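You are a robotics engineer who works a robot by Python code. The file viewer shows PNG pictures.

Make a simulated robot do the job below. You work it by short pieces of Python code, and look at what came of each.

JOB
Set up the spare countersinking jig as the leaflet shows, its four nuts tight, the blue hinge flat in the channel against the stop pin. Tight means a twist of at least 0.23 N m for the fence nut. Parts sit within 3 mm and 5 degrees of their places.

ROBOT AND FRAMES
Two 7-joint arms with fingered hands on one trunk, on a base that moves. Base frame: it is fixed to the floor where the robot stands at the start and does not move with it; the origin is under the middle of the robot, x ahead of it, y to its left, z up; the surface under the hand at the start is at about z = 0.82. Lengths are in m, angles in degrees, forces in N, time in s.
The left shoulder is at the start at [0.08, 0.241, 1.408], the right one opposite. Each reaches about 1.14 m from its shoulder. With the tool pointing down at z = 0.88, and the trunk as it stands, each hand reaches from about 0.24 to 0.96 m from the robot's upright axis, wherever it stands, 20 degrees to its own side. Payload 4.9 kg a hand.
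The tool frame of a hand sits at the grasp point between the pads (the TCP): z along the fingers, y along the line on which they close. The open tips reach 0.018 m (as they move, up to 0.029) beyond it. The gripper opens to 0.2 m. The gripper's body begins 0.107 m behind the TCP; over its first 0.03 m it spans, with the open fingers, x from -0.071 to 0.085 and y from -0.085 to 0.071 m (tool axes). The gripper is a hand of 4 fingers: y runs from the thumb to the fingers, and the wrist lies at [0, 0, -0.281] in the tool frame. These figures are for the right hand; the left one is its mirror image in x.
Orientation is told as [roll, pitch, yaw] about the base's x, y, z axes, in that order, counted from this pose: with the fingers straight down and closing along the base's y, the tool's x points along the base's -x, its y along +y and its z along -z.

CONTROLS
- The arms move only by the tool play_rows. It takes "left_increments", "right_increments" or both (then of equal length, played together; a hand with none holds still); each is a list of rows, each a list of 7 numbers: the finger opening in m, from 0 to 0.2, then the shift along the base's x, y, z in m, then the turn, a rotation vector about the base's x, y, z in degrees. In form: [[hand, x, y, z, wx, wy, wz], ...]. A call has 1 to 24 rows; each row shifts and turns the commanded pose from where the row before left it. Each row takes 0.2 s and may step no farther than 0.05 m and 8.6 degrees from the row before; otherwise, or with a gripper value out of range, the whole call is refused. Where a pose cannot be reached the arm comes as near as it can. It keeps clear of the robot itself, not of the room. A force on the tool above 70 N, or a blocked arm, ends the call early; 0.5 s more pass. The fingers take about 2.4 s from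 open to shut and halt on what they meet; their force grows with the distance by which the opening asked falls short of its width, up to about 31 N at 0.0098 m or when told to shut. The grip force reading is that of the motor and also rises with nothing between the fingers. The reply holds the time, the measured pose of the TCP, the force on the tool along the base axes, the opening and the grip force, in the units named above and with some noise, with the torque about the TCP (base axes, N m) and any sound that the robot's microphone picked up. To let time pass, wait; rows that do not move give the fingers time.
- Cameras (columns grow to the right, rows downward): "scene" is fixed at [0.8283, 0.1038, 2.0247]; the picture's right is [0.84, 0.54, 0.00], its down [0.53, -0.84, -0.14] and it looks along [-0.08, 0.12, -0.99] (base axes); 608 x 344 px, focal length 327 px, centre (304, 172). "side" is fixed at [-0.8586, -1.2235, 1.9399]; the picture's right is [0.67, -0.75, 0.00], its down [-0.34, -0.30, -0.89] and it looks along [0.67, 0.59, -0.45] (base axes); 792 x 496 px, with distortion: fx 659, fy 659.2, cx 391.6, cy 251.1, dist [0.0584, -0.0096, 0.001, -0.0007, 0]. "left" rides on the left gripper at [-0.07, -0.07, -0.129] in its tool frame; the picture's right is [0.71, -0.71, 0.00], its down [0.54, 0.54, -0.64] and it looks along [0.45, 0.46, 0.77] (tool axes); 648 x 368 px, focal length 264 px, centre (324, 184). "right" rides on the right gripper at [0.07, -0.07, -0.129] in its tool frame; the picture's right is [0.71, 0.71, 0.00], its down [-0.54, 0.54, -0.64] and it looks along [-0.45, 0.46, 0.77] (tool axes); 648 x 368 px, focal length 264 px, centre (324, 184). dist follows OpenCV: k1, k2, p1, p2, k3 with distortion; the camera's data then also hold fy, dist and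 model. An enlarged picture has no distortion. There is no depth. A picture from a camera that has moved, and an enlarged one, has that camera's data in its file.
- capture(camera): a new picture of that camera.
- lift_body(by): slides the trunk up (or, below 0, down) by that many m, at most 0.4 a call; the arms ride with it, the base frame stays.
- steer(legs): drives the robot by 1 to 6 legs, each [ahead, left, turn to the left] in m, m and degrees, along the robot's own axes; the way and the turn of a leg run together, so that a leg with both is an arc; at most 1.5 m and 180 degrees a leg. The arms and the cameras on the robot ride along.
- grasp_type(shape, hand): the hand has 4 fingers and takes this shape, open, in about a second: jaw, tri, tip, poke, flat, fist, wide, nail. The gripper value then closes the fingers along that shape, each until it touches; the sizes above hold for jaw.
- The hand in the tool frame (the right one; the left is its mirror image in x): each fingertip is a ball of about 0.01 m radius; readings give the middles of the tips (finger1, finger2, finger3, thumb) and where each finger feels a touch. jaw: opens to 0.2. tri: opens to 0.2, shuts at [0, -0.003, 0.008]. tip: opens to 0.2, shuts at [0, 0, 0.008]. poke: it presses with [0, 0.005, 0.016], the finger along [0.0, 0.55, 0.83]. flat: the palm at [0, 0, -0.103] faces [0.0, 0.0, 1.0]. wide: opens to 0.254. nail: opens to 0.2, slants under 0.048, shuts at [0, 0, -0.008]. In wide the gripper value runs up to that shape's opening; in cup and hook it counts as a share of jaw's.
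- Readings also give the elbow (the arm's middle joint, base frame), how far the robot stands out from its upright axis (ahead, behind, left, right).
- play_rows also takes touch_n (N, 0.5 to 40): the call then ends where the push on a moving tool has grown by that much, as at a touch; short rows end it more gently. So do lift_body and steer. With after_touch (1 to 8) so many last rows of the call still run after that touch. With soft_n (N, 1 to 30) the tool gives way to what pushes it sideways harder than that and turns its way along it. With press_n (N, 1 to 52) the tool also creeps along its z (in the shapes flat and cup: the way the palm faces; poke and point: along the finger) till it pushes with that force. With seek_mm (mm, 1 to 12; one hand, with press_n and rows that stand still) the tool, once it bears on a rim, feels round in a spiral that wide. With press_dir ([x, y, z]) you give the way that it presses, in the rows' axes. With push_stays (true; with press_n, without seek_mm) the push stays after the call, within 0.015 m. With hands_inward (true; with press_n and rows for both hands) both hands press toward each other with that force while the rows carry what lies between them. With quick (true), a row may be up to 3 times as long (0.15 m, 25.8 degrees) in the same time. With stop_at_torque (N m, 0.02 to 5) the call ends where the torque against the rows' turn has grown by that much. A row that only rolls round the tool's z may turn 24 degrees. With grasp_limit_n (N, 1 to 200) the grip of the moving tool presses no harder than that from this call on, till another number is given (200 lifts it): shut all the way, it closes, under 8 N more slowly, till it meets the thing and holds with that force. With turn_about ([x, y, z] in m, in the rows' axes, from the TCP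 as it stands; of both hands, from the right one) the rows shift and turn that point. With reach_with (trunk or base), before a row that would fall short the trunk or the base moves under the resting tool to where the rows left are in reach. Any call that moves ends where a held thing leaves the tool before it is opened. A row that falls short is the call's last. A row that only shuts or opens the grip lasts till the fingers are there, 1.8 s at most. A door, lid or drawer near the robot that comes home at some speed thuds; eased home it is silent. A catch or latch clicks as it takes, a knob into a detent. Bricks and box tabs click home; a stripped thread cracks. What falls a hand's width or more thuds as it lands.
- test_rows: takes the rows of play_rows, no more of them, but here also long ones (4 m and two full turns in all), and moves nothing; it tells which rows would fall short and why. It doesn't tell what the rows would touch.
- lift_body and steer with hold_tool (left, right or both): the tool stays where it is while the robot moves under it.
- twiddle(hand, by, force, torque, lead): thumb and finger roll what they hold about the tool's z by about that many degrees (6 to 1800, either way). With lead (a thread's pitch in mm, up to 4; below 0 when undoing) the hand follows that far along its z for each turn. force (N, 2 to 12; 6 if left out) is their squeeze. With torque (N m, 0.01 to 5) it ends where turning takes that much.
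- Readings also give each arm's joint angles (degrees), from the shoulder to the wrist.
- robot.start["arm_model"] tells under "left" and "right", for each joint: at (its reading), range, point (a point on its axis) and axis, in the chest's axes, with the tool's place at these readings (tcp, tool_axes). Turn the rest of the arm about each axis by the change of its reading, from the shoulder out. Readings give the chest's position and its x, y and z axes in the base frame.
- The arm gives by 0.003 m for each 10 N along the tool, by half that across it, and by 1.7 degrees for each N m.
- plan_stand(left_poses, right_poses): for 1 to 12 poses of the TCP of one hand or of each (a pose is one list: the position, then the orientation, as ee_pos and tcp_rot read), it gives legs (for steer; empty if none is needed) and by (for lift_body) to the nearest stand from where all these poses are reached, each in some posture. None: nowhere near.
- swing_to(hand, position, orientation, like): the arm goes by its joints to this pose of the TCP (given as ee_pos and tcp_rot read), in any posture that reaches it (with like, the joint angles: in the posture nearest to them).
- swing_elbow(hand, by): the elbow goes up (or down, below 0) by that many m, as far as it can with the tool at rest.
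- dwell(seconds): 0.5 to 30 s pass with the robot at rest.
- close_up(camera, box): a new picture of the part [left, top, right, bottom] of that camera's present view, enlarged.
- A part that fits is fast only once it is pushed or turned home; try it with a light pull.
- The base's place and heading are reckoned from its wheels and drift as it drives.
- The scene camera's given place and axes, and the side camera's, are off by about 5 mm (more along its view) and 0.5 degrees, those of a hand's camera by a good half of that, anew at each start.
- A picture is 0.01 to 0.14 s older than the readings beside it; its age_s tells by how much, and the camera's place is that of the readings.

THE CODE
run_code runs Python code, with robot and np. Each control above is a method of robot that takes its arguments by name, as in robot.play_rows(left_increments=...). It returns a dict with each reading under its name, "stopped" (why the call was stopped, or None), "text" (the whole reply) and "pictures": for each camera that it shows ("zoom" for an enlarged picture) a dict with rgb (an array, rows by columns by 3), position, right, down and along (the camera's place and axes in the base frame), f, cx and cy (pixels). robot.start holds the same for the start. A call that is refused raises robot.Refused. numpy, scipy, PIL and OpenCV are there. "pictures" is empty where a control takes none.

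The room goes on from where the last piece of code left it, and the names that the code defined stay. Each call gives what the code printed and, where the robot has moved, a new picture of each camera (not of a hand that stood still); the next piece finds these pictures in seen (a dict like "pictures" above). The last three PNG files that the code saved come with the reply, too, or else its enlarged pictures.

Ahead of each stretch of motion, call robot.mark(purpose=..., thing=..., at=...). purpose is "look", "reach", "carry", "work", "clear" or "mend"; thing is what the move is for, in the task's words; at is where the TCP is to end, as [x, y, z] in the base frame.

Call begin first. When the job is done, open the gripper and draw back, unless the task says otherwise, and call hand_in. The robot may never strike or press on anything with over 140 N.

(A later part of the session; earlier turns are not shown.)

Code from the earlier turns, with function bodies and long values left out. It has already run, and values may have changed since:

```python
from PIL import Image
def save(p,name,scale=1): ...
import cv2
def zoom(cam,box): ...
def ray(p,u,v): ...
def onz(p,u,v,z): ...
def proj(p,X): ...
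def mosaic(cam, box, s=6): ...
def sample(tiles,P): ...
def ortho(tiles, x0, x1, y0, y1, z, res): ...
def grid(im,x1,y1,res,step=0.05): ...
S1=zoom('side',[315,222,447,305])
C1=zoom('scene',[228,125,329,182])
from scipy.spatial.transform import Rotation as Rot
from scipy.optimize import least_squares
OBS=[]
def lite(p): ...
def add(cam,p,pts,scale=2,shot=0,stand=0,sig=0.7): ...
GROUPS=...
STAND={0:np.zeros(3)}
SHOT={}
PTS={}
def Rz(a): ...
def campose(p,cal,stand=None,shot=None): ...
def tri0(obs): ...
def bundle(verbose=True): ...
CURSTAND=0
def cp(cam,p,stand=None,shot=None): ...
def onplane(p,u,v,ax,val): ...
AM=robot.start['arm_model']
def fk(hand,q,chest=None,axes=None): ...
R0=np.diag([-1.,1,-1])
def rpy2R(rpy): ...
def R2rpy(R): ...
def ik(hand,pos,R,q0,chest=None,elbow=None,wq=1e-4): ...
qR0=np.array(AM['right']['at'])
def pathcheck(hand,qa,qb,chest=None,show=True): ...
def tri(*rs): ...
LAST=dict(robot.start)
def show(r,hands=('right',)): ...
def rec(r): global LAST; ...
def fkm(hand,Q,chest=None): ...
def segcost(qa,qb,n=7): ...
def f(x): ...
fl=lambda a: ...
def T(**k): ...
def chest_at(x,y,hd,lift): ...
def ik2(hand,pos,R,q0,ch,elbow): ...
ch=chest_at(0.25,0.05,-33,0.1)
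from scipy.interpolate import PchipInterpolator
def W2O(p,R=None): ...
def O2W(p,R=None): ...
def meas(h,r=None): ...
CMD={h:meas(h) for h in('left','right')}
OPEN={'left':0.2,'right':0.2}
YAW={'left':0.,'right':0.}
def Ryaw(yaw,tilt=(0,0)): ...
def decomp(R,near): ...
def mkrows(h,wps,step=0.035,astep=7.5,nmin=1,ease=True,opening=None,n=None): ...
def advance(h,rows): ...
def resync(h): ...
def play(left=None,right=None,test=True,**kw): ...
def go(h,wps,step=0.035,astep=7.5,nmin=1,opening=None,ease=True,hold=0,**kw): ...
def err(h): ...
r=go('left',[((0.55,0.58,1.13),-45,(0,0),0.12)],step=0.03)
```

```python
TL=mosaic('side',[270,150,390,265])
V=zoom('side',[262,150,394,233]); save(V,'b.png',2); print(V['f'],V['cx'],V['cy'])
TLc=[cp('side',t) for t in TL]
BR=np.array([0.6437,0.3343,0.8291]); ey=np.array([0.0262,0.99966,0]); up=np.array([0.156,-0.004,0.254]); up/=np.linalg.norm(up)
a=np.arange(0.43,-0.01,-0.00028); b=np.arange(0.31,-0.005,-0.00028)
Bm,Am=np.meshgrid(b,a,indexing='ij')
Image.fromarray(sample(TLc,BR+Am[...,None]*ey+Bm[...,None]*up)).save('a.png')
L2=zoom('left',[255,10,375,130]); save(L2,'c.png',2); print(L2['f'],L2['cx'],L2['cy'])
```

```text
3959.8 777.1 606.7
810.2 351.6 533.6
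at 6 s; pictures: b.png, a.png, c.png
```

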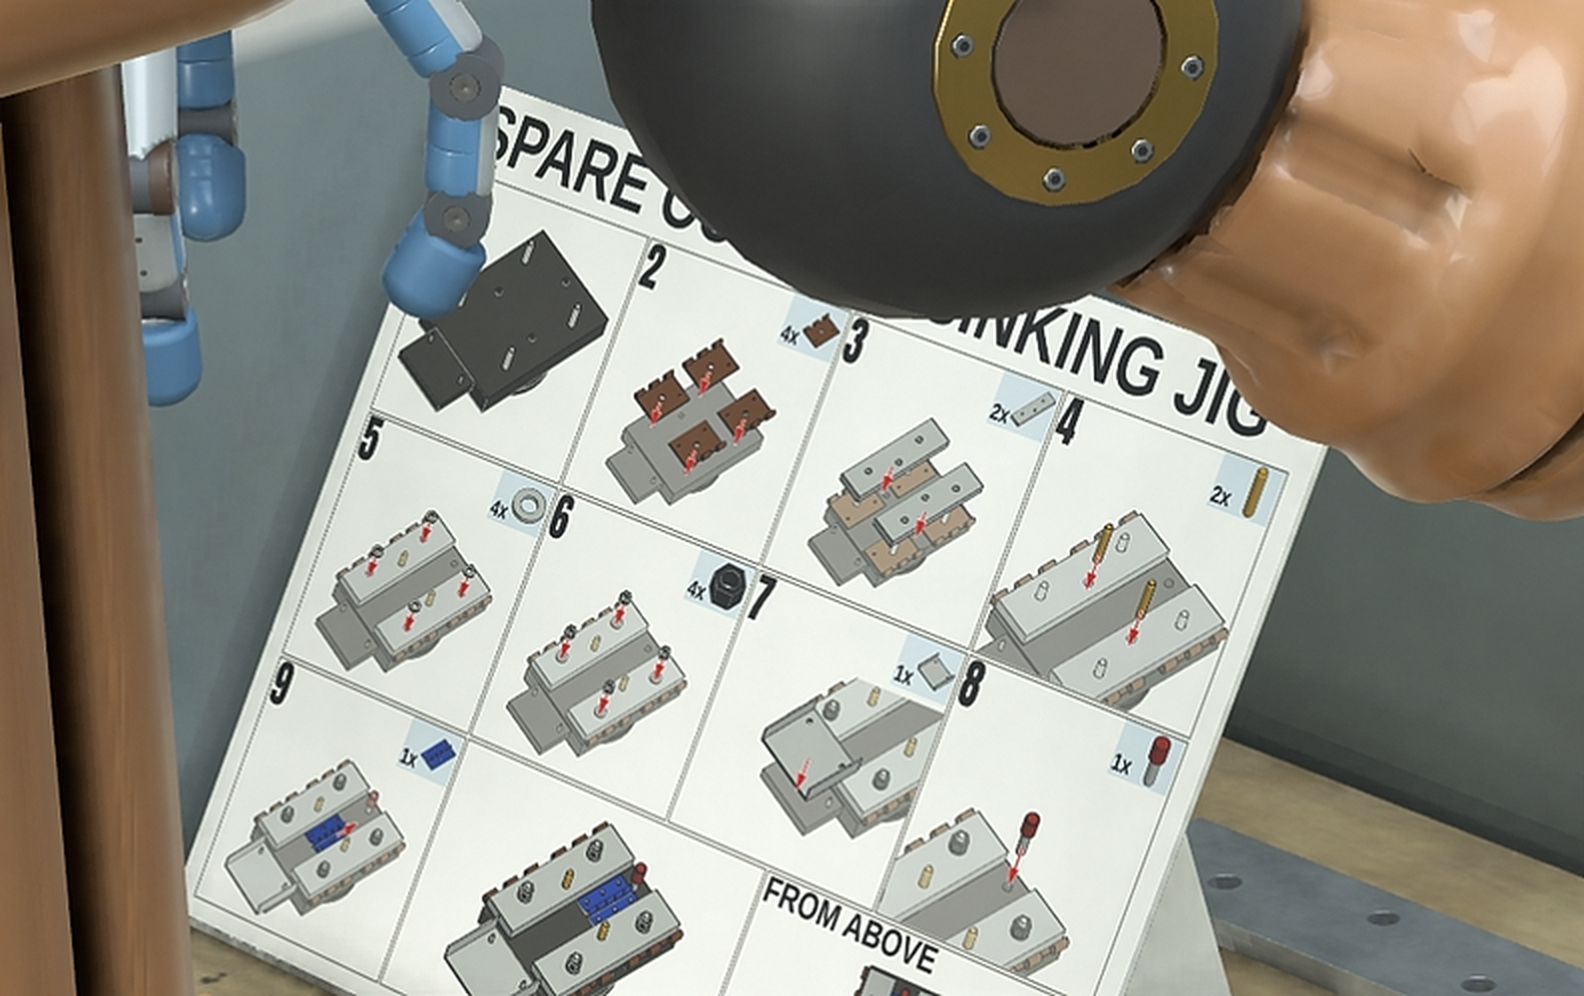

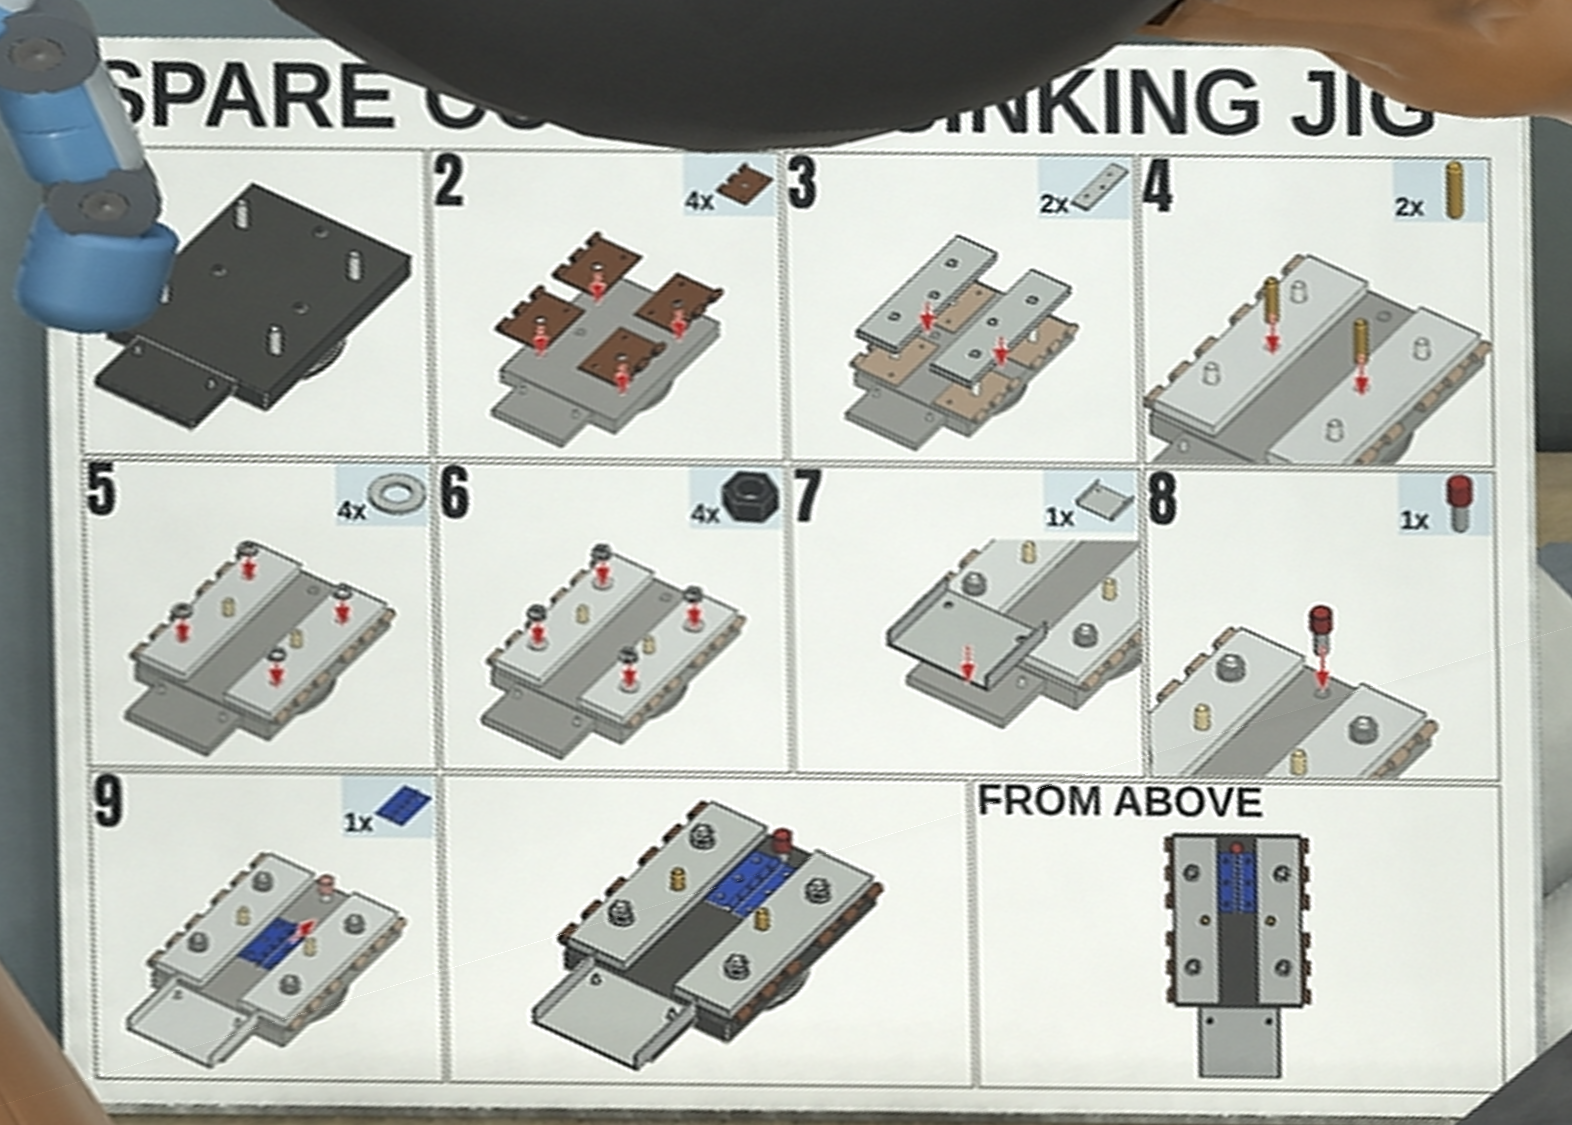

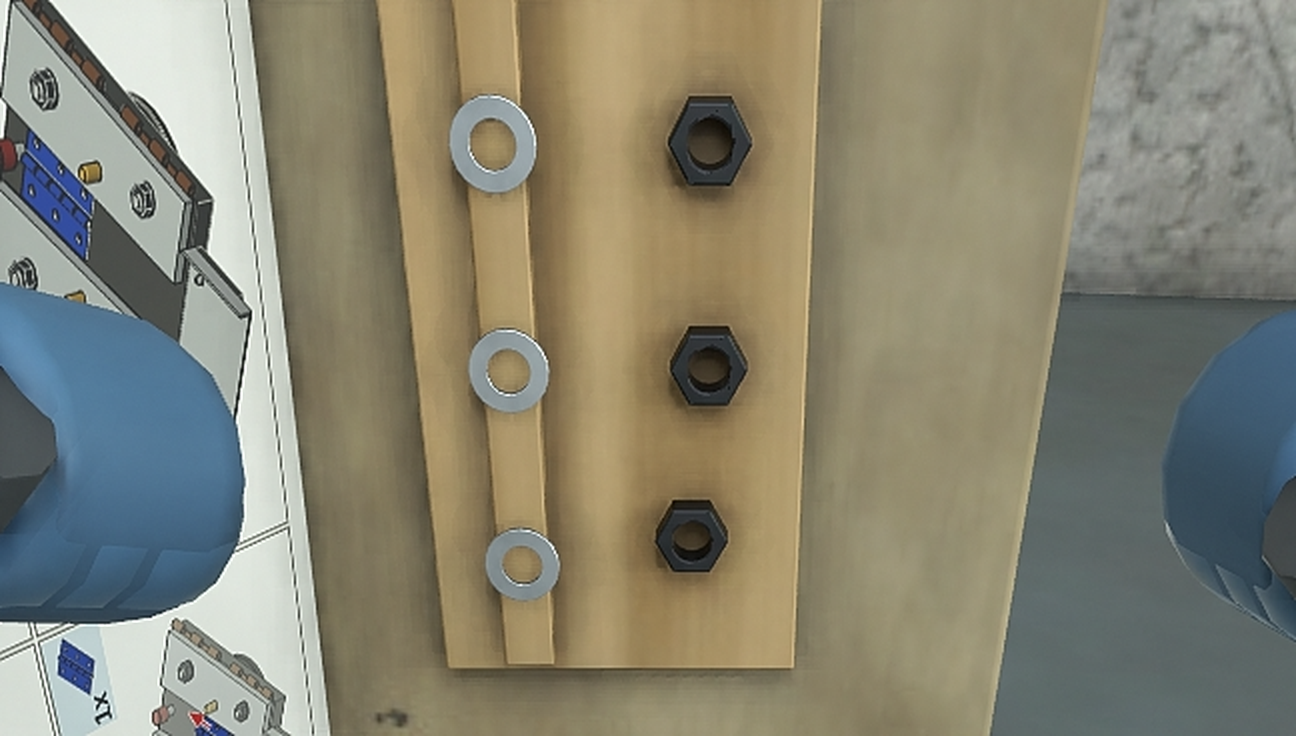

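```python
add('left',L2,dict(w2=(493,143),w3=(508,370),w4=(522,565),n2=(710,143),n3=(708,369),n4=(691,540),qNL=(794,667)),shot=1)
sol=bundle()
robot.mark(purpose='reach',thing='hinge leaf (take a stand at the table)',at=[0.70,-0.03,1.12])
r=rec(robot.steer(legs=[[0.225,0.115,-33]],hold_tool='both')); show(r,('left','right')); print(err('left'),err('right'),r['robot x, y, heading'],r['stands out'])
```

```text
rms 0.3349274089347024 bad []
scene [ 2.19 -0.88 -7.7 ] [0.288 0.147 0.245]
side [ 0.47 -0.06  2.2 ] [ 0.122  0.095 -0.191]
left [ 0.9  -1.25  0.3 ] [ 0.167 -0.008 -0.006]
right [-0.43  0.32  0.49] [ 0.004 -0.097  0.046]
{'plate': np.float64(0.8668), 'stud': np.float64(0.891), 'leaf': np.float64(0.8387), 'bar': np.float64(0.8311), 'nut': np.float64(0.8368), 'wash': np.float64(0.8383), 'hinge': np.float64(0.8386), 'table': np.float64(0.8209), 'pin': np.float64(0.8739), 'ext': np.float64(0.8639), 'rack': np.float64(0.8275), 'q': np.float64(0.8282)}
t 11.4 stopped: None
  left pos [0.5574, 0.5762, 1.1311] rot [-0.1, -0.1, -46.2] F [-0.6, -0.2, 0.1] T [0.0, 0.03, -0.03] open 0.1199 grip 0.0
   q [-5.3, -60.7, 88.6, 136.3, 68.0, -109.6, 35.7] elbow [0.1687, 0.4808, 1.2892] chest [0.2473, 0.0493, 1.5089]
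   tips [[-0.0692, 0.0, 0.0077], [0.0003, 0.0697, 0.0078], [0.0695, -0.0007, 0.0079], [0.0005, -0.07, 0.0076]]
  right pos [0.7036, -0.0311, 1.1217] rot [0.0, 0.0, -0.8] F [0.6, 0.4, 0.1] T [0.0, -0.05, 0.03] open 0.1996 grip 0.1
   q [0.4, 55.2, -75.8, 110.7, 59.8, -112.8, -23.5] elbow [0.5097, -0.3729, 1.2619] chest [0.2473, 0.0493, 1.5089]
   tips [[0.1457, 0.0009, -0.013], [-0.0001, 0.1088, 0.0075], [-0.1462, 0.0002, -0.0139], [-0.0007, -0.1097, 0.0089]]
(array([ 7.4, -3.8,  1.1]), array([-0.14,  0.  , -1.2 ])) (array([-0.1, -4. ,  1.8]), array([ 0.1,  0.1, -0.8])) [0.2445, 0.0457, -33.7] [0.565, 0.396, 0.719, 0.316]
at 11 s; pictures: scene, right, left, side
```

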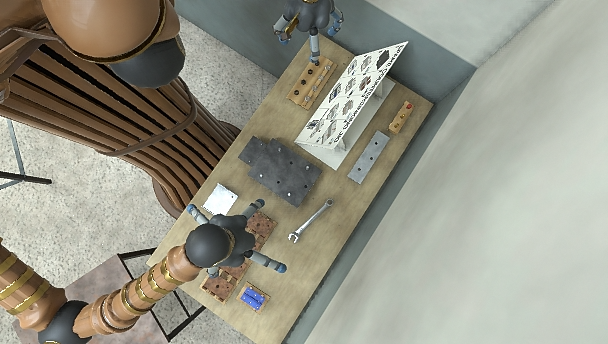

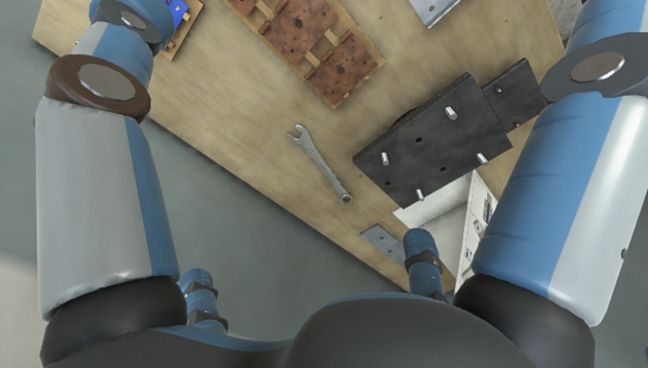

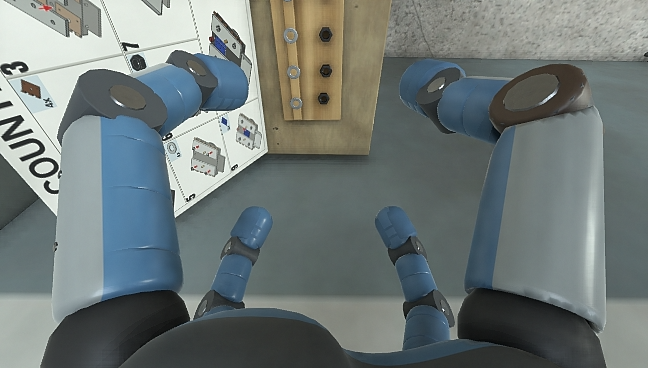

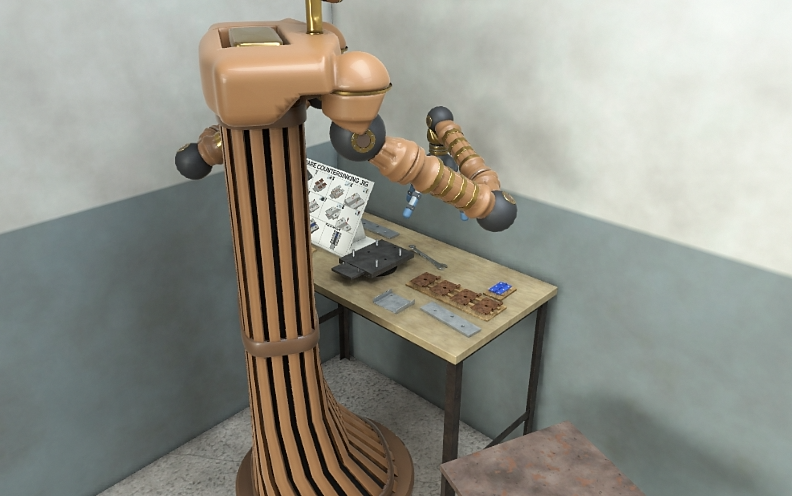

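```python
from scipy.ndimage import map_coordinates, gaussian_filter
SIZE={'scene':(608,344),'side':(792,496),'left':(648,368),'right':(648,368)}
CURSTAND=1; STAND[1]=np.zeros(3); resync('left'); resync('right')
def relcam(h,p=None):
    p=p or robot.capture(camera=h)['pictures'][h]
    P,R=meas(h); Rc=np.stack([p['right'],p['down'],p['along']],1)
    return R.T@(np.array(p['position'])-P),R.T@Rc
for h in('left','right'):
    t,Rr=relcam(h); print(h,t,Rr.T.ravel())
    P,R=meas(h,robot.start); p=robot.start['pictures'][h]; print(' start',R.T@(p['position']-P),(R.T@np.stack([p['right'],p['down'],p['along']],1)).T.ravel())
def zoomat(cam,X,base,s=6):
    W,H=SIZE[cam]; u,v=proj(cp(cam,base),X)
    if cam=='side':
        x,y=(u-base['cx'])/base['f'],(v-base['cy'])/base['f']; k=1+0.0584*(x*x+y*y); u,v=base['cx']+x*k*base['f'],base['cy']+y*k*base['f']
    if not(2<u<W-2 and 2<v<H-2): return None
    w,h=W/s,H/s; l=np.clip(u-w/2,0,W-w); t=np.clip(v-h/2,0,H-h)
    return zoom(cam,[float(l),float(t),float(l+w),float(t+h)])
def patch(pc,X,half,res,ax=None):
    g=np.arange(-half,half+res/2,res); A,B=np.meshgrid(-g,-g,indexing='ij')
    ex,ey=(np.array([1.,0,0]),np.array([0,1.,0])) if ax is None else ax
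    P=np.asarray(X)+A[...,None]*ex+B[...,None]*ey
    uv=proj(pc,P).astype(np.float32)
    return cv2.remap(pc['rgb'].astype(np.uint8),uv[...,0]-0.5,uv[...,1]-0.5,cv2.INTER_CUBIC,borderMode=cv2.BORDER_REPLICATE)
def circfit(im,r,search,free=True,arc=None):
    "r, search in px; returns centre (col,row), radius, quality"
    f=gaussian_filter(im.astype(float),(1.3,1.3,0)); gy,gx=np.gradient(f,axis=(0,1))
    th=np.linspace(0,2*np.pi,72,endpoint=False)
    if arc is not None:
        a=np.degrees(np.arctan2(-np.cos(th),-np.sin(th)))  # world azimuth of each edge point
        th=th[np.abs((a-arc[0]+180)%360-180)<=arc[1]]
    c,s=np.cos(th),np.sin(th); c0=(im.shape[0]-1)/2
    def rad(cx,cy,rr):
        xs=cx[...,None]+rr*c; ys=cy[...,None]+rr*s
        return np.sqrt(sum((map_coordinates(gx[...,k],[ys,xs],order=1)*c+map_coordinates(gy[...,k],[ys,xs],order=1)*s)**2 for k in range(3)))
    g=np.arange(-search,search+.1,1.0); CX,CY=np.meshgrid(c0+g,c0+g)
    sc_=np.sqrt(rad(CX,CY,r)).mean(-1); i=np.unravel_index(sc_.argmax(),sc_.shape); cx,cy,rr=CX[i],CY[i],r
    for it,wd in enumerate((4,3,2.5)):
        ds=np.arange(-wd,wd+.01,0.25); M=np.stack([rad(np.array(cx),np.array(cy),rr+d) for d in ds]); k=M.argmax(0)
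        ok=(k>0)&(k<len(ds)-1); e=rr+ds[k]; px,py=(cx+e*c)[ok],(cy+e*s)[ok]; w=np.sqrt(np.minimum(M.max(0)[ok]/np.median(M.max(0)),1))
        if ok.sum()<8: return np.array([cx,cy]),rr,0
        so=least_squares(lambda x:np.r_[w*(np.hypot(px-x[0],py-x[1])-x[2]),(x[2]-r)*(0.5 if free else 20)],[cx,cy,rr],loss='cauchy',f_scale=0.7); cx,cy,rr=so.x
    return np.array([cx,cy]),rr,float((np.abs(np.hypot(px-cx,py-cy)-rr)<1).sum()/len(th))
THUMBS=[]
def findc(cam,X,r,base=None,search=0.003,label='',free=True,arc=None,ax=None,pic=None):
    base=base or robot.capture(camera=cam)['pictures'][cam]
    z=pic or zoomat(cam,X,base)
    if z is None: return None
    pc=cp(cam,z); dist=np.linalg.norm(pc['position']-X); res=max(0.0001,0.5*dist/pc['f'],r/60); half=r+search+8*res+0.001
    half=np.ceil(half/res)*res
    im=patch(pc,X,half,res,ax); c,rr,ql=circfit(im,r/res,int(search/res),free,arc)
    c0=(im.shape[0]-1)/2; ex,ey=(np.array([1.,0,0]),np.array([0,1.,0])) if ax is None else ax
    Y=np.asarray(X)-(c[1]-c0)*res*ex-(c[0]-c0)*res*ey; uv=proj(pc,Y)
    k=230/im.shape[0]; t=cv2.resize(im,(230,230),interpolation=cv2.INTER_CUBIC)
    for a in np.linspace(0,2*np.pi,24,endpoint=False): cv2.circle(t,(int((c[0]+.5+rr*np.cos(a))*k),int((c[1]+.5+rr*np.sin(a))*k)),1,(0,255,0),-1)
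    cv2.putText(t,'%s %s r%.2f q%.2f'%(cam[0:2],label,rr*res*1000,ql),(2,12),0,0.42,(255,255,0),1); THUMBS.append(t)
    return dict(X=Y,r=rr*res,q=ql,uv=uv,pic=z,pc=pc,cam=cam)
def sheet(name='a.png',cols=6):
    n=len(THUMBS)
    if not n: return
    cols=min(cols,n); rows=-(-n//cols); S=np.zeros((rows*232,cols*232,3),np.uint8)
    for i,t in enumerate(THUMBS): S[i//cols*232:i//cols*232+230,i%cols*232:i%cols*232+230]=t
    Image.fromarray(S).save(name); THUMBS.clear()
RAD={**{n:0.0055 for n in('hL','hR','hS')},**{n:0.004 for n in GROUPS['stud']},**{'l%dh'%i:0.0057 for i in range(1,5)},**{'l%d%s'%(i,s):0.0027 for i in range(1,5) for s in'ab'},**{n:0.0057 for n in GROUPS['bar']},**{n:0.0053 for n in GROUPS['wash']},**{n:0.005 for n in GROUPS['nut']},'tL':0.0035}
SHOTN=[1]
PEND=[]
def observe(cam,names,search=0.003):
    base=robot.capture(camera=cam)['pictures'][cam]; SHOTN[0]+=1; out={}
    for n in names:
        f=findc(cam,PTS[n],RAD[n],base,search,n)
        if f is None: continue
        out[n]=f; PEND.append(dict(cam=cam,pic=lite(f['pic']),name=n,u=f['uv'][0],v=f['uv'][1],shot=SHOTN[0],stand=CURSTAND,sig=0.6,q=f['q']))
        print(cam,n,'d mm',np.round((f['X']-PTS[n])[:2]*1000,2),'r',round(f['r']*1000,2),'q',round(f['q'],2))
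    return out
def commit(drop=(),qmin=0.5):
    for o in PEND:
        if o['q']>=qmin and o['name'] not in drop and (o['cam'],o['name']) not in drop: OBS.append(o)
    PEND.clear()
observe('right',['hL','hR','hS','sNL','sNR','sFL','sFR','l1h','l1a','l1b','l2h','l2a','l2b'],search=0.008)
observe('left',['w2','w3','w4','n2','n3','n4'],search=0.012)
sheet()
```

```text
left [-0.071  -0.0703 -0.1292] [ 0.7084 -0.7059  0.0026  0.541   0.5406 -0.6443  0.4533  0.4577  0.7648]
 start [-0.0716 -0.071  -0.1287] [ 0.7077 -0.7065  0.0018  0.5419  0.5412 -0.6429  0.4533  0.4559  0.7659]
right [ 0.0695 -0.0721 -0.129 ] [ 0.7082  0.706  -0.0016 -0.542   0.5422 -0.6421 -0.4524  0.4557  0.7666]
 start [ 0.069  -0.0693 -0.1311] [ 0.7088  0.7054 -0.0037 -0.543   0.5423 -0.6412 -0.4503  0.4565  0.7674]
right hL d mm [ 5.55 -3.35] r 5.33 q 0.93
right hR d mm [ 4.72 -3.06] r 5.38 q 0.96
right hS d mm [ 4.94 -3.87] r 5.31 q 0.89
right sNL d mm [ 5.32 -2.14] r 3.92 q 0.85
right sNR d mm [ 4.54 -2.46] r 3.98 q 1.0
right sFL d mm [ 5.52 -2.99] r 3.94 q 0.78
right sFR d mm [ 4.57 -3.27] r 4.0 q 0.93
right l1h d mm [ 3.31 -2.98] r 5.63 q 0.99
right l1a d mm [ 3.53 -2.68] r 2.68 q 1.0
right l1b d mm [ 3.38 -3.4 ] r 2.67 q 1.0
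right l2h d mm [ 2.51 -2.81] r 5.63 q 0.96
right l2a d mm [ 2.67 -2.62] r 2.73 q 1.0
right l2b d mm [ 2.75 -3.22] r 2.67 q 1.0
left w2 d mm [6.96 0.32] r 5.38 q 1.0
left w3 d mm [7.2  0.27] r 5.36 q 1.0
left w4 d mm [7.63 0.13] r 5.36 q 1.0
left n2 d mm [ 6.68 -0.46] r 5.04 q 0.57
left n3 d mm [7.12 0.89] r 5.36 q 0.89
left n4 d mm [7.56 0.98] r 5.33 q 0.89
at 11 s; pictures: a.png
```

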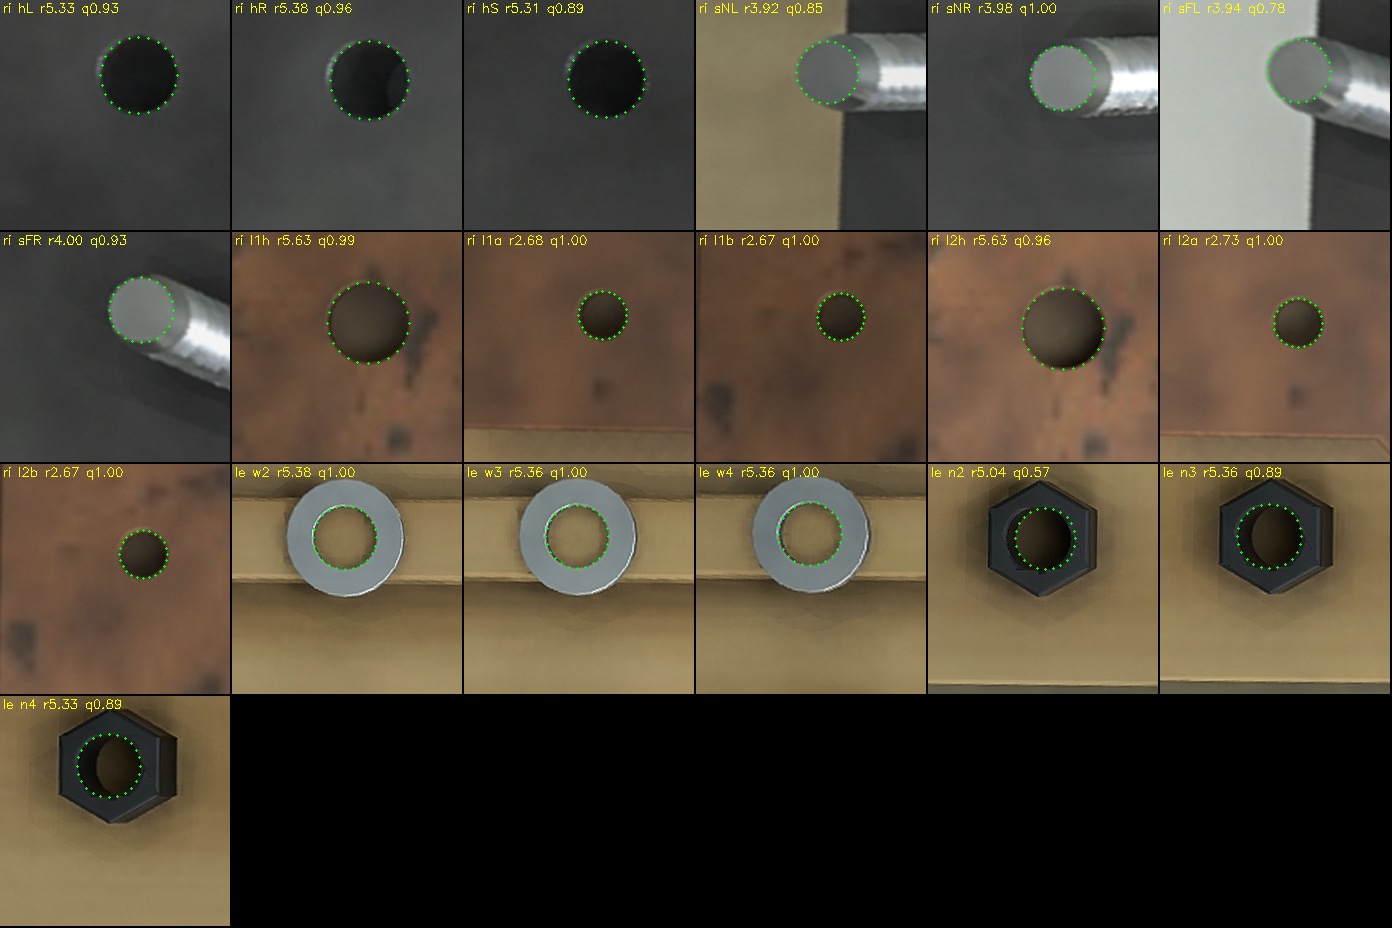

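```python
commit(drop=['n2'])
RAD.update({n:0.0054 for n in('hL','hR','hS')}); RAD.update({n:0.0053 for n in GROUPS['nut']})
o=observe('scene',['hL','hR','hS','sNL','sNR','sFL','sFR','l1h','l1b','l4h','l4b','f1','f2','f3','w1','w2','w3','w4','tL'],search=0.002)
o2=observe('side',['hL','hR','hS','sNL','sNR','sFL','sFR','l1h','l2h','l3h','l4h','b1','b2','b3','f1','f2','tL'],search=0.002)
sheet()
```

```text
scene hL d mm [ 0.01 -0.25] r 5.49 q 0.92
scene hR d mm [ 0.02 -0.11] r 5.56 q 0.99
scene hS d mm [-0.05 -0.11] r 5.55 q 0.94
scene sNL d mm [-0.38 -0.04] r 4.01 q 0.68
scene sNR d mm [-0.2  -0.47] r 3.97 q 1.0
scene sFL d mm [-0.03  0.35] r 4.25 q 0.82
scene sFR d mm [-0.18 -0.26] r 3.94 q 1.0
scene l1h d mm [ 0.09 -0.13] r 5.64 q 1.0
scene l1b d mm [-0.01 -0.26] r 2.56 q 1.0
scene l4h d mm [ 0.35 -0.23] r 5.59 q 1.0
scene l4b d mm [ 0.23 -0.27] r 2.54 q 1.0
scene f1 d mm [-0.05 -0.23] r 5.81 q 1.0
scene f2 d mm [-0.26 -0.29] r 5.53 q 1.0
scene f3 d mm [-0.13 -0.14] r 5.78 q 1.0
scene w1 d mm [0.08 0.1 ] r 5.35 q 0.99
scene w2 d mm [0.   0.11] r 5.33 q 0.96
scene w3 d mm [-0.24  0.08] r 5.36 q 1.0
scene w4 d mm [-0.23 -0.08] r 5.34 q 1.0
scene tL d mm [ 0.06 -0.13] r 3.71 q 1.0
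side hL d mm [ 0.05 -0.21] r 5.38 q 0.71
side hR d mm [0.04 0.04] r 5.38 q 0.82
side hS d mm [0.2 0.2] r 5.41 q 0.83
side sNL d mm [0.45 0.59] r 3.97 q 0.75
side sNR d mm [0.79 0.38] r 3.94 q 0.74
side sFL d mm [1.38 1.38] r 3.89 q 0.71
side sFR d mm [1.19 0.94] r 3.91 q 0.62
side l1h d mm [0.11 0.1 ] r 5.48 q 0.81
side l2h d mm [-0.22 -0.17] r 5.45 q 0.83
side l3h d mm [0.08 0.14] r 5.45 q 0.88
side l4h d mm [ 0.13 -0.1 ] r 5.49 q 0.86
side b1 d mm [-0.4  -0.63] r 5.69 q 0.94
side b2 d mm [-0.14 -0.13] r 5.45 q 0.88
side b3 d mm [-0.33 -0.15] r 5.69 q 0.82
side f1 d mm [-0.27 -0.53] r 5.5 q 0.81
side f2 d mm [0.18 0.08] r 5.5 q 0.81
side tL d mm [-0.05 -0.05] r 3.53 q 0.76
at 11 s; pictures: a.png
```

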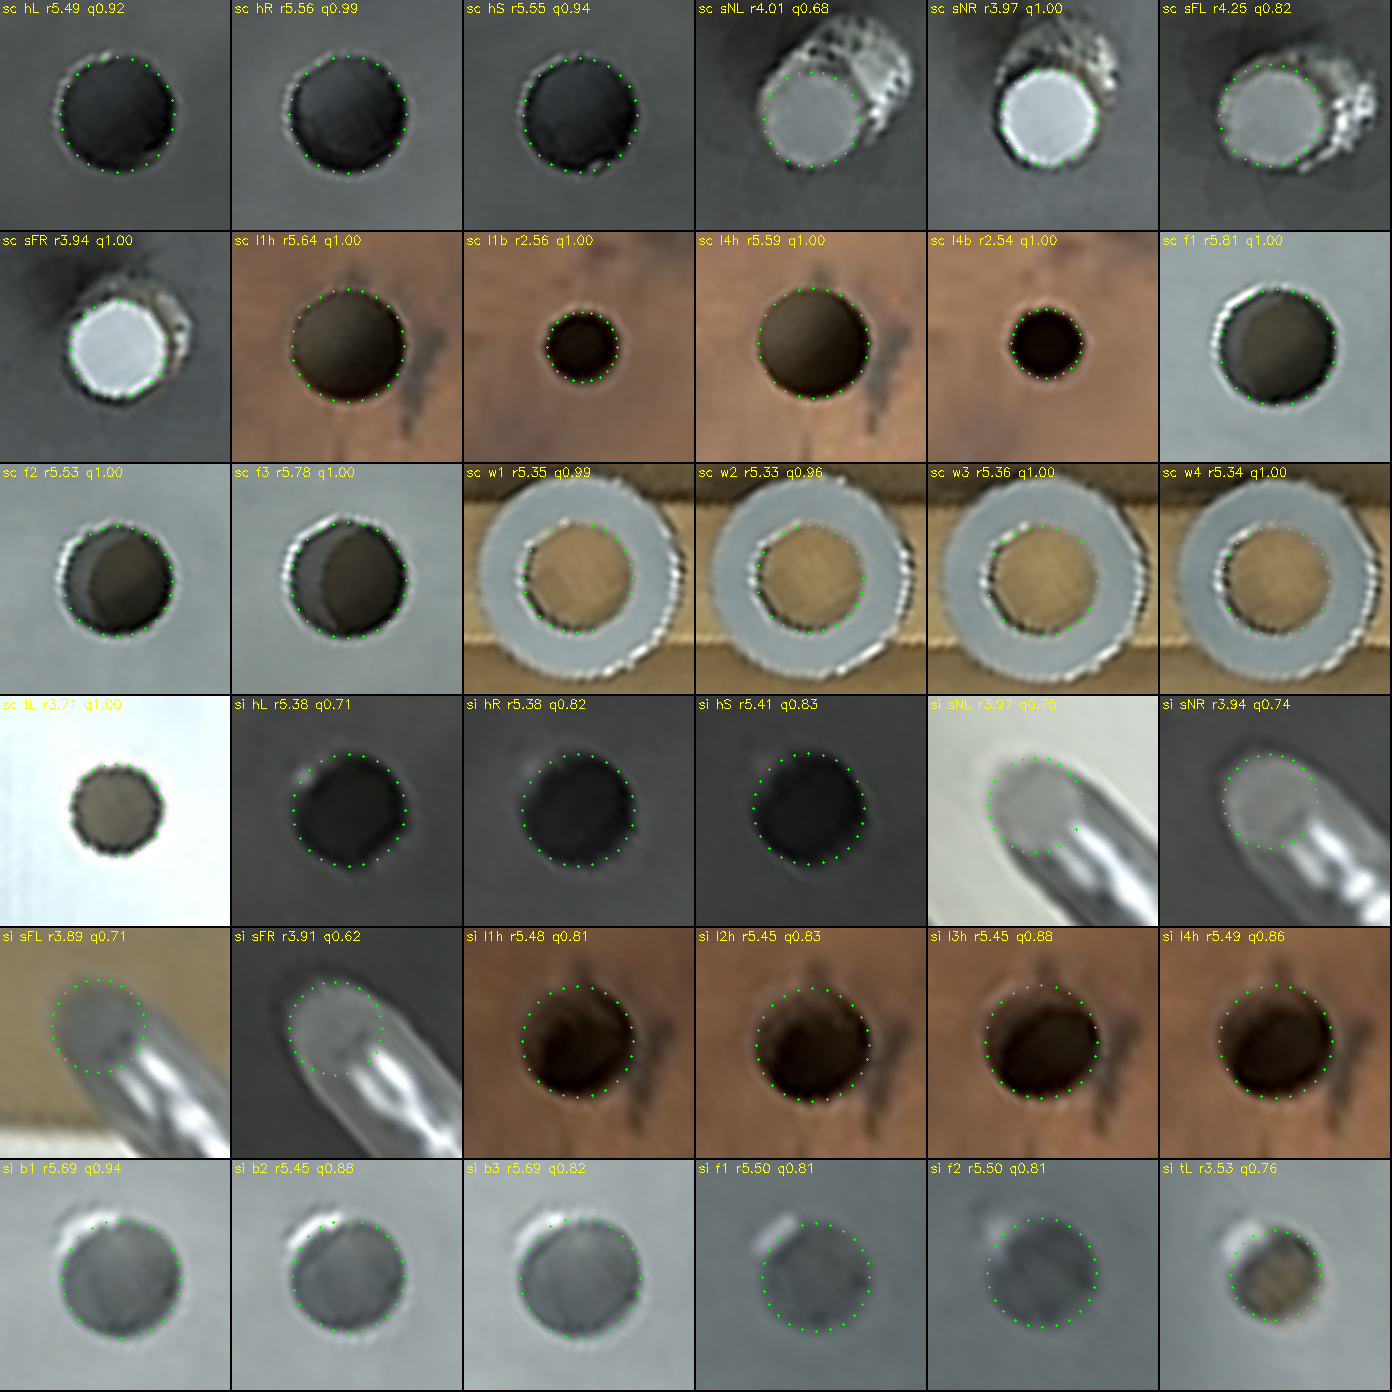

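```python
new={(o['cam'],o['name']) for o in PEND}
OBS[:]=[o for o in OBS if (o['cam'],o['name']) not in new]
for o in OBS:
    if o['shot']==0: o['sig']=1.0
commit()
sol=bundle()
print({k:(np.round(v[:3]*1000,2).tolist(),np.round(np.degrees(v[3:]),3).tolist()) for k,v in SHOT.items()})
for n in ['sNL','sNR','sFL','sFR','hL','hR','hS','l1h','l2h','l3h','l4h','l4a','l4b']: print(n,PTS[n])
def orthoview(cam,X,half=(0.06,0.06),res=0.0002,s=6,step=0.01,tiles=None):
    if tiles is None:
        base=robot.capture(camera=cam)['pictures'][cam]; pc=cp(cam,base)
        C=np.array([[X[0]+a*half[0],X[1]+b*half[1],X[2]] for a in(-1,1) for b in(-1,1)]); uv=proj(pc,C); W,H=SIZE[cam]
        box=[max(0,uv[:,0].min()-4),max(0,uv[:,1].min()-4),min(W,uv[:,0].max()+4),min(H,uv[:,1].max()+4)]
        tiles=[cp(cam,t) for t in mosaic(cam,box,s)]
    x1,y1=X[0]+half[0],X[1]+half[1]
    return grid(ortho(tiles,X[0]-half[0],x1,X[1]-half[1],y1,X[2],res),x1,y1,res,step)
Image.fromarray(orthoview('scene',PTS['l4h'],(0.065,0.065),0.00015)).save('a.png')
E=zoom('side',[325,165,395,235]); save(E,'b.png',1); print(E['f'],E['cx'],E['cy'])
E3=zoom('scene',[320,130,380,170]); save(E3,'c.png',1); print(E3['f'],E3['cx'],E3['cy'])
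```

```text
rms 0.2535907262197887 bad []
scene [ 1.62 -0.96 -8.1 ] [0.281 0.203 0.271]
side [ 0.78 -1.01  1.06] [ 0.09   0.091 -0.156]
left [ 0.44 -1.66  0.68] [ 0.148 -0.027 -0.041]
right [-0.07  0.3   0.73] [-0.029 -0.105  0.054]
stand 1 [-2.8243 -3.8106] 0.4576070770824381
{'plate': np.float64(0.8661), 'stud': np.float64(0.891), 'leaf': np.float64(0.838), 'bar': np.float64(0.8302), 'nut': np.float64(0.8361), 'wash': np.float64(0.8377), 'hinge': np.float64(0.8378), 'table': np.float64(0.8203), 'pin': np.float64(0.8733), 'ext': np.float64(0.8633), 'rack': np.float64(0.8268), 'q': np.float64(0.8276)}
{('left', 0): ([0.01, 0.02, 0.04], [0.012, -0.006, 0.008]), ('right', 0): ([0.07, -0.18, -0.01], [-0.048, -0.022, -0.032]), ('left', 1): ([-0.1, 0.14, -0.03], [0.037, 0.032, -0.004]), ('left', 3): ([0.06, -0.19, -0.05], [-0.061, -0.022, -0.003]), ('right', 2): ([-0.06, 0.19, 0.01], [0.046, 0.016, 0.019])}
sNL [0.6247 0.274  0.891 ]
sNR [0.6212 0.1582 0.891 ]
sFL [0.7446 0.2706 0.891 ]
sFR [0.7409 0.1546 0.891 ]
hL [0.684  0.2561 0.8661]
hR [0.6815 0.1722 0.8661]
hS [0.7746 0.2115 0.8662]
l1h [0.7013 0.0056 0.838 ]
l2h [ 0.7003 -0.0791  0.8379]
l3h [ 0.6991 -0.1656  0.838 ]
l4h [ 0.6983 -0.249   0.8379]
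l4a [ 0.6662 -0.2326  0.838 ]
l4b [ 0.7304 -0.2334  0.838 ]
4692.9 620.5 612.5
2809.0 -91.6 361.2
at 11 s; pictures: a.png, b.png, c.png
```

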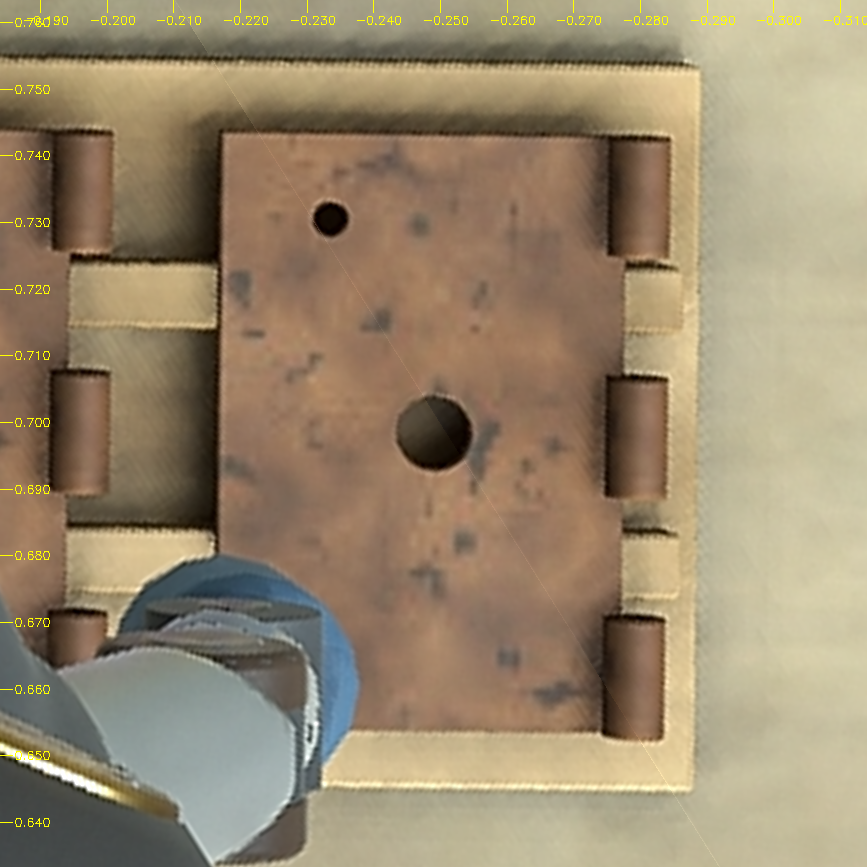

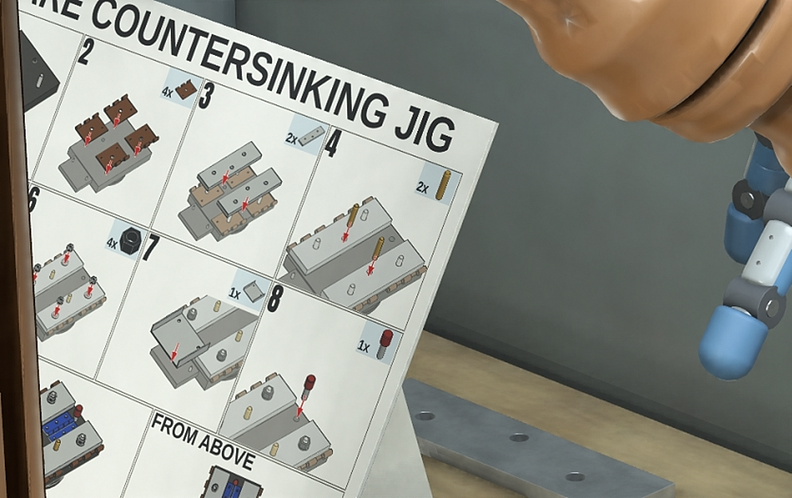

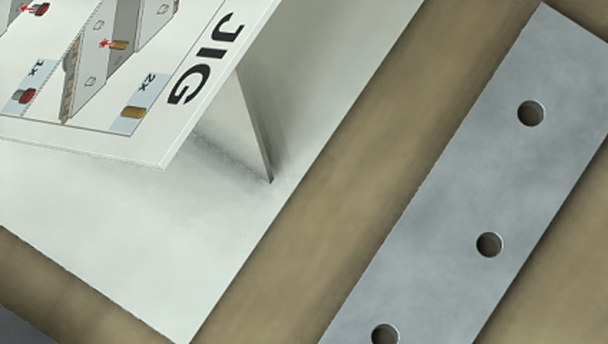

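```python
TR=tri(ray(cp('side',E),499,123),ray(cp('scene',E3),163,169)); print('leaflet top back corner',TR)
BRf=tri(ray(cp('scene',C1),797/2,205/2),ray(cp('side',S1),372/2,432/2)); print(BRf)
ey=np.array([0.0262,0.99966,0]); 
upv=TR+np.array([-0.004,0,0.0025])-BRf; upv-=ey*(upv@ey); LH=np.linalg.norm(upv); upv/=LH; nrm=np.cross(upv,ey); nrm*=np.sign(nrm[2])
def boxd(P,c,A,h):
    d=np.abs((P-c)@A)-h; return np.linalg.norm(np.maximum(d,0),axis=1)+np.minimum(d.max(1),0)
JC=(PTS['sNL']+PTS['sNR']+PTS['sFL']+PTS['sFR'])/4
JY=np.degrees(np.arctan2(*((PTS['sFL']+PTS['sFR']-PTS['sNL']-PTS['sNR'])[1::-1]))); print('jig',JC,JY)
I3=np.eye(3)
OBST={'leaflet':(BRf+upv*LH/2+ey*0.208-nrm*0.003,np.stack([upv,ey,nrm],1),np.array([LH/2,0.21,0.003])),
 'lbase':(np.array([0.745,0.54,0.822]),Rz(-0.026),np.array([0.097,0.21,0.002])),
 'farwall':(np.array([1.528,0.69,1.]),Rz(-0.028),np.array([0.5,3,2])),
 'leftwall':(np.array([0.72,1.283,1.]),Rz(-0.035),np.array([3,0.5,2])),
 'table':(np.array([0.73,0.21,0.80]),Rz(-0.026),np.array([0.275,0.545,0.0203])),
 'jig':(np.array([JC[0],JC[1],0.856]),Rz(np.radians(JY)),np.array([0.11,0.082,0.0101])),
 'ext':(np.array([0.54,0.2185,0.858]),Rz(np.radians(JY)),np.array([0.033,0.05,0.0053]))}
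for n in GROUPS['stud']: OBST[n]=(PTS[n]-[0,0,0.0125],I3,np.array([0.005,0.005,0.0125]))
def handpts(h,shape,op):
    S=[]
    def seg(a,b,r,tag):
        for t in np.linspace(0,1,7): S.append((*(np.array(a)*(1-t)+np.array(b)*t),r,tag))
    for k,(dx,dy) in enumerate([(1,0),(0,1),(-1,0),(0,-1)]):
        idle=shape in('tip','nail') and dx!=0
        if idle: ch=[(0.055,-0.1),(0.10,-0.058),(0.146,-0.013)]
        else:
            rt=op/2+0.01; ch=[(0.055,-0.1),(0.035+0.72*rt,-0.047),(0.012+0.98*rt,-0.015),(rt,0.008)]
        for i,(a,b) in enumerate(zip(ch[:-1],ch[1:])): seg((a[0]*dx,a[0]*dy,a[1]),(b[0]*dx,b[0]*dy,b[1]),0.0105 if i==2 else 0.013,1 if idle else (0 if i==2 else 2))
    for a in np.linspace(0,2*np.pi,48,endpoint=False):
        for z in np.linspace(-0.108,-0.16,6): S.append((0.064*np.cos(a),0.064*np.sin(a),z,0.005,3))
    sx=1 if h=='right' else -1
    S.append((0.07*sx,-0.07,-0.129,0.021,4)); S.append((0.055*sx,-0.055,-0.14,0.012,4))
    for z in np.linspace(-0.17,-0.28,5): S.append((0,0,z,0.052,5))
    return np.array(S)
TAG=['tip','idle','finger','palm','camera','wrist']
def clear(h,pos,R,shape,op,lim=0.03,skip=()):
    S=handpts(h,shape,op); P=S[:,:3]@R.T+pos; out=[]
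    for n,(c,A,hh) in OBST.items():
        if n in skip: continue
        d=boxd(P,c,A,hh)-S[:,3]
        for t in range(6):
            m=S[:,4]==t
            if m.any() and d[m].min()<lim: out.append((n,TAG[t],round(float(d[m].min())*1000,1)))
    return sorted(out,key=lambda x:x[2])
def tiltv(az,deg):
    "lean the hand's top toward azimuth az"
    a=np.radians(az); return (-np.sin(a)*deg,np.cos(a)*deg)
for phi in (30,35,40):
    for tl in (6,8,10):
        R=Ryaw(-90+JY+phi,tiltv(-90+JY+phi,tl)); c=PTS['sFL']-[0,0,0.012]
        print(phi,tl,[x for x in clear('right',c-R[:,2]*0.008,R,'tip',0.10) if x[0]=='leaflet'])
def leafyaw(i): d=PTS['l%db'%i]-PTS['l%da'%i]; return np.degrees(np.arctan2(d[1],d[0]))
print([leafyaw(i) for i in range(1,5)])
tl=tiltv(-90,3)
robot.mark(purpose='reach',thing='hinge leaf',at=fl(W2O(PTS['l4h']+[0,-0.002,0.007])))
r=go('right',[((0.698,-0.24,0.95),-90.7,tl,0.115)]); show(r); print(err('right'),relcam('right')[0])
```

```text
leaflet top back corner [0.7959 0.3284 1.0841]
[0.6454 0.3345 0.8287]
jig [0.6829 0.2144 0.891 ] -1.6622550891159782
30 6 [('leaflet', 'idle', 0.4), ('leaflet', 'palm', 1.6), ('leaflet', 'wrist', 25.2)]
30 8 [('leaflet', 'idle', 0.4), ('leaflet', 'palm', 5.3), ('leaflet', 'wrist', 29.9)]
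30 10 [('leaflet', 'idle', 0.6), ('leaflet', 'palm', 9.1)]
35 6 [('leaflet', 'palm', 0.7), ('leaflet', 'idle', 5.0), ('leaflet', 'wrist', 24.1)]
35 8 [('leaflet', 'palm', 4.2), ('leaflet', 'idle', 5.3), ('leaflet', 'wrist', 28.5)]
35 10 [('leaflet', 'idle', 5.2), ('leaflet', 'palm', 7.8)]
40 6 [('leaflet', 'palm', 0.2), ('leaflet', 'idle', 9.9), ('leaflet', 'wrist', 23.0)]
40 8 [('leaflet', 'palm', 3.9), ('leaflet', 'idle', 10.1), ('leaflet', 'wrist', 27.0)]
40 10 [('leaflet', 'palm', 7.3), ('leaflet', 'idle', 10.0)]
[np.float64(-0.6521107211859555), np.float64(-0.6579403785489929), np.float64(-0.9717300461735419), np.float64(-0.7351847190875548)]
t 15.2 stopped: None
  right pos [0.6966, -0.2433, 0.9512] rot [0.0, 2.9, -91.1] F [-0.6, -0.1, -0.2] T [-0.02, -0.01, -0.02] open 0.1138 grip 0.1
   q [32.5, 46.6, -92.6, 104.9, 49.5, -96.5, 37.7] elbow [0.3433, -0.4763, 1.2006] chest [0.247, 0.048, 1.5088]
   tips [[0.1444, -0.0003, -0.0115], [0.0001, 0.0677, 0.0087], [-0.1447, 0.0009, -0.0119], [0.0005, -0.0668, 0.008]]
   > right joints allow a turn about the tool's z of: [160.0, -230.0]
(array([-2.32, -1.52,  1.2 ]), array([-0.1 , -0.03,  0.06])) [ 0.0702 -0.0684 -0.1306]
at 15 s; pictures: scene, right, side
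```

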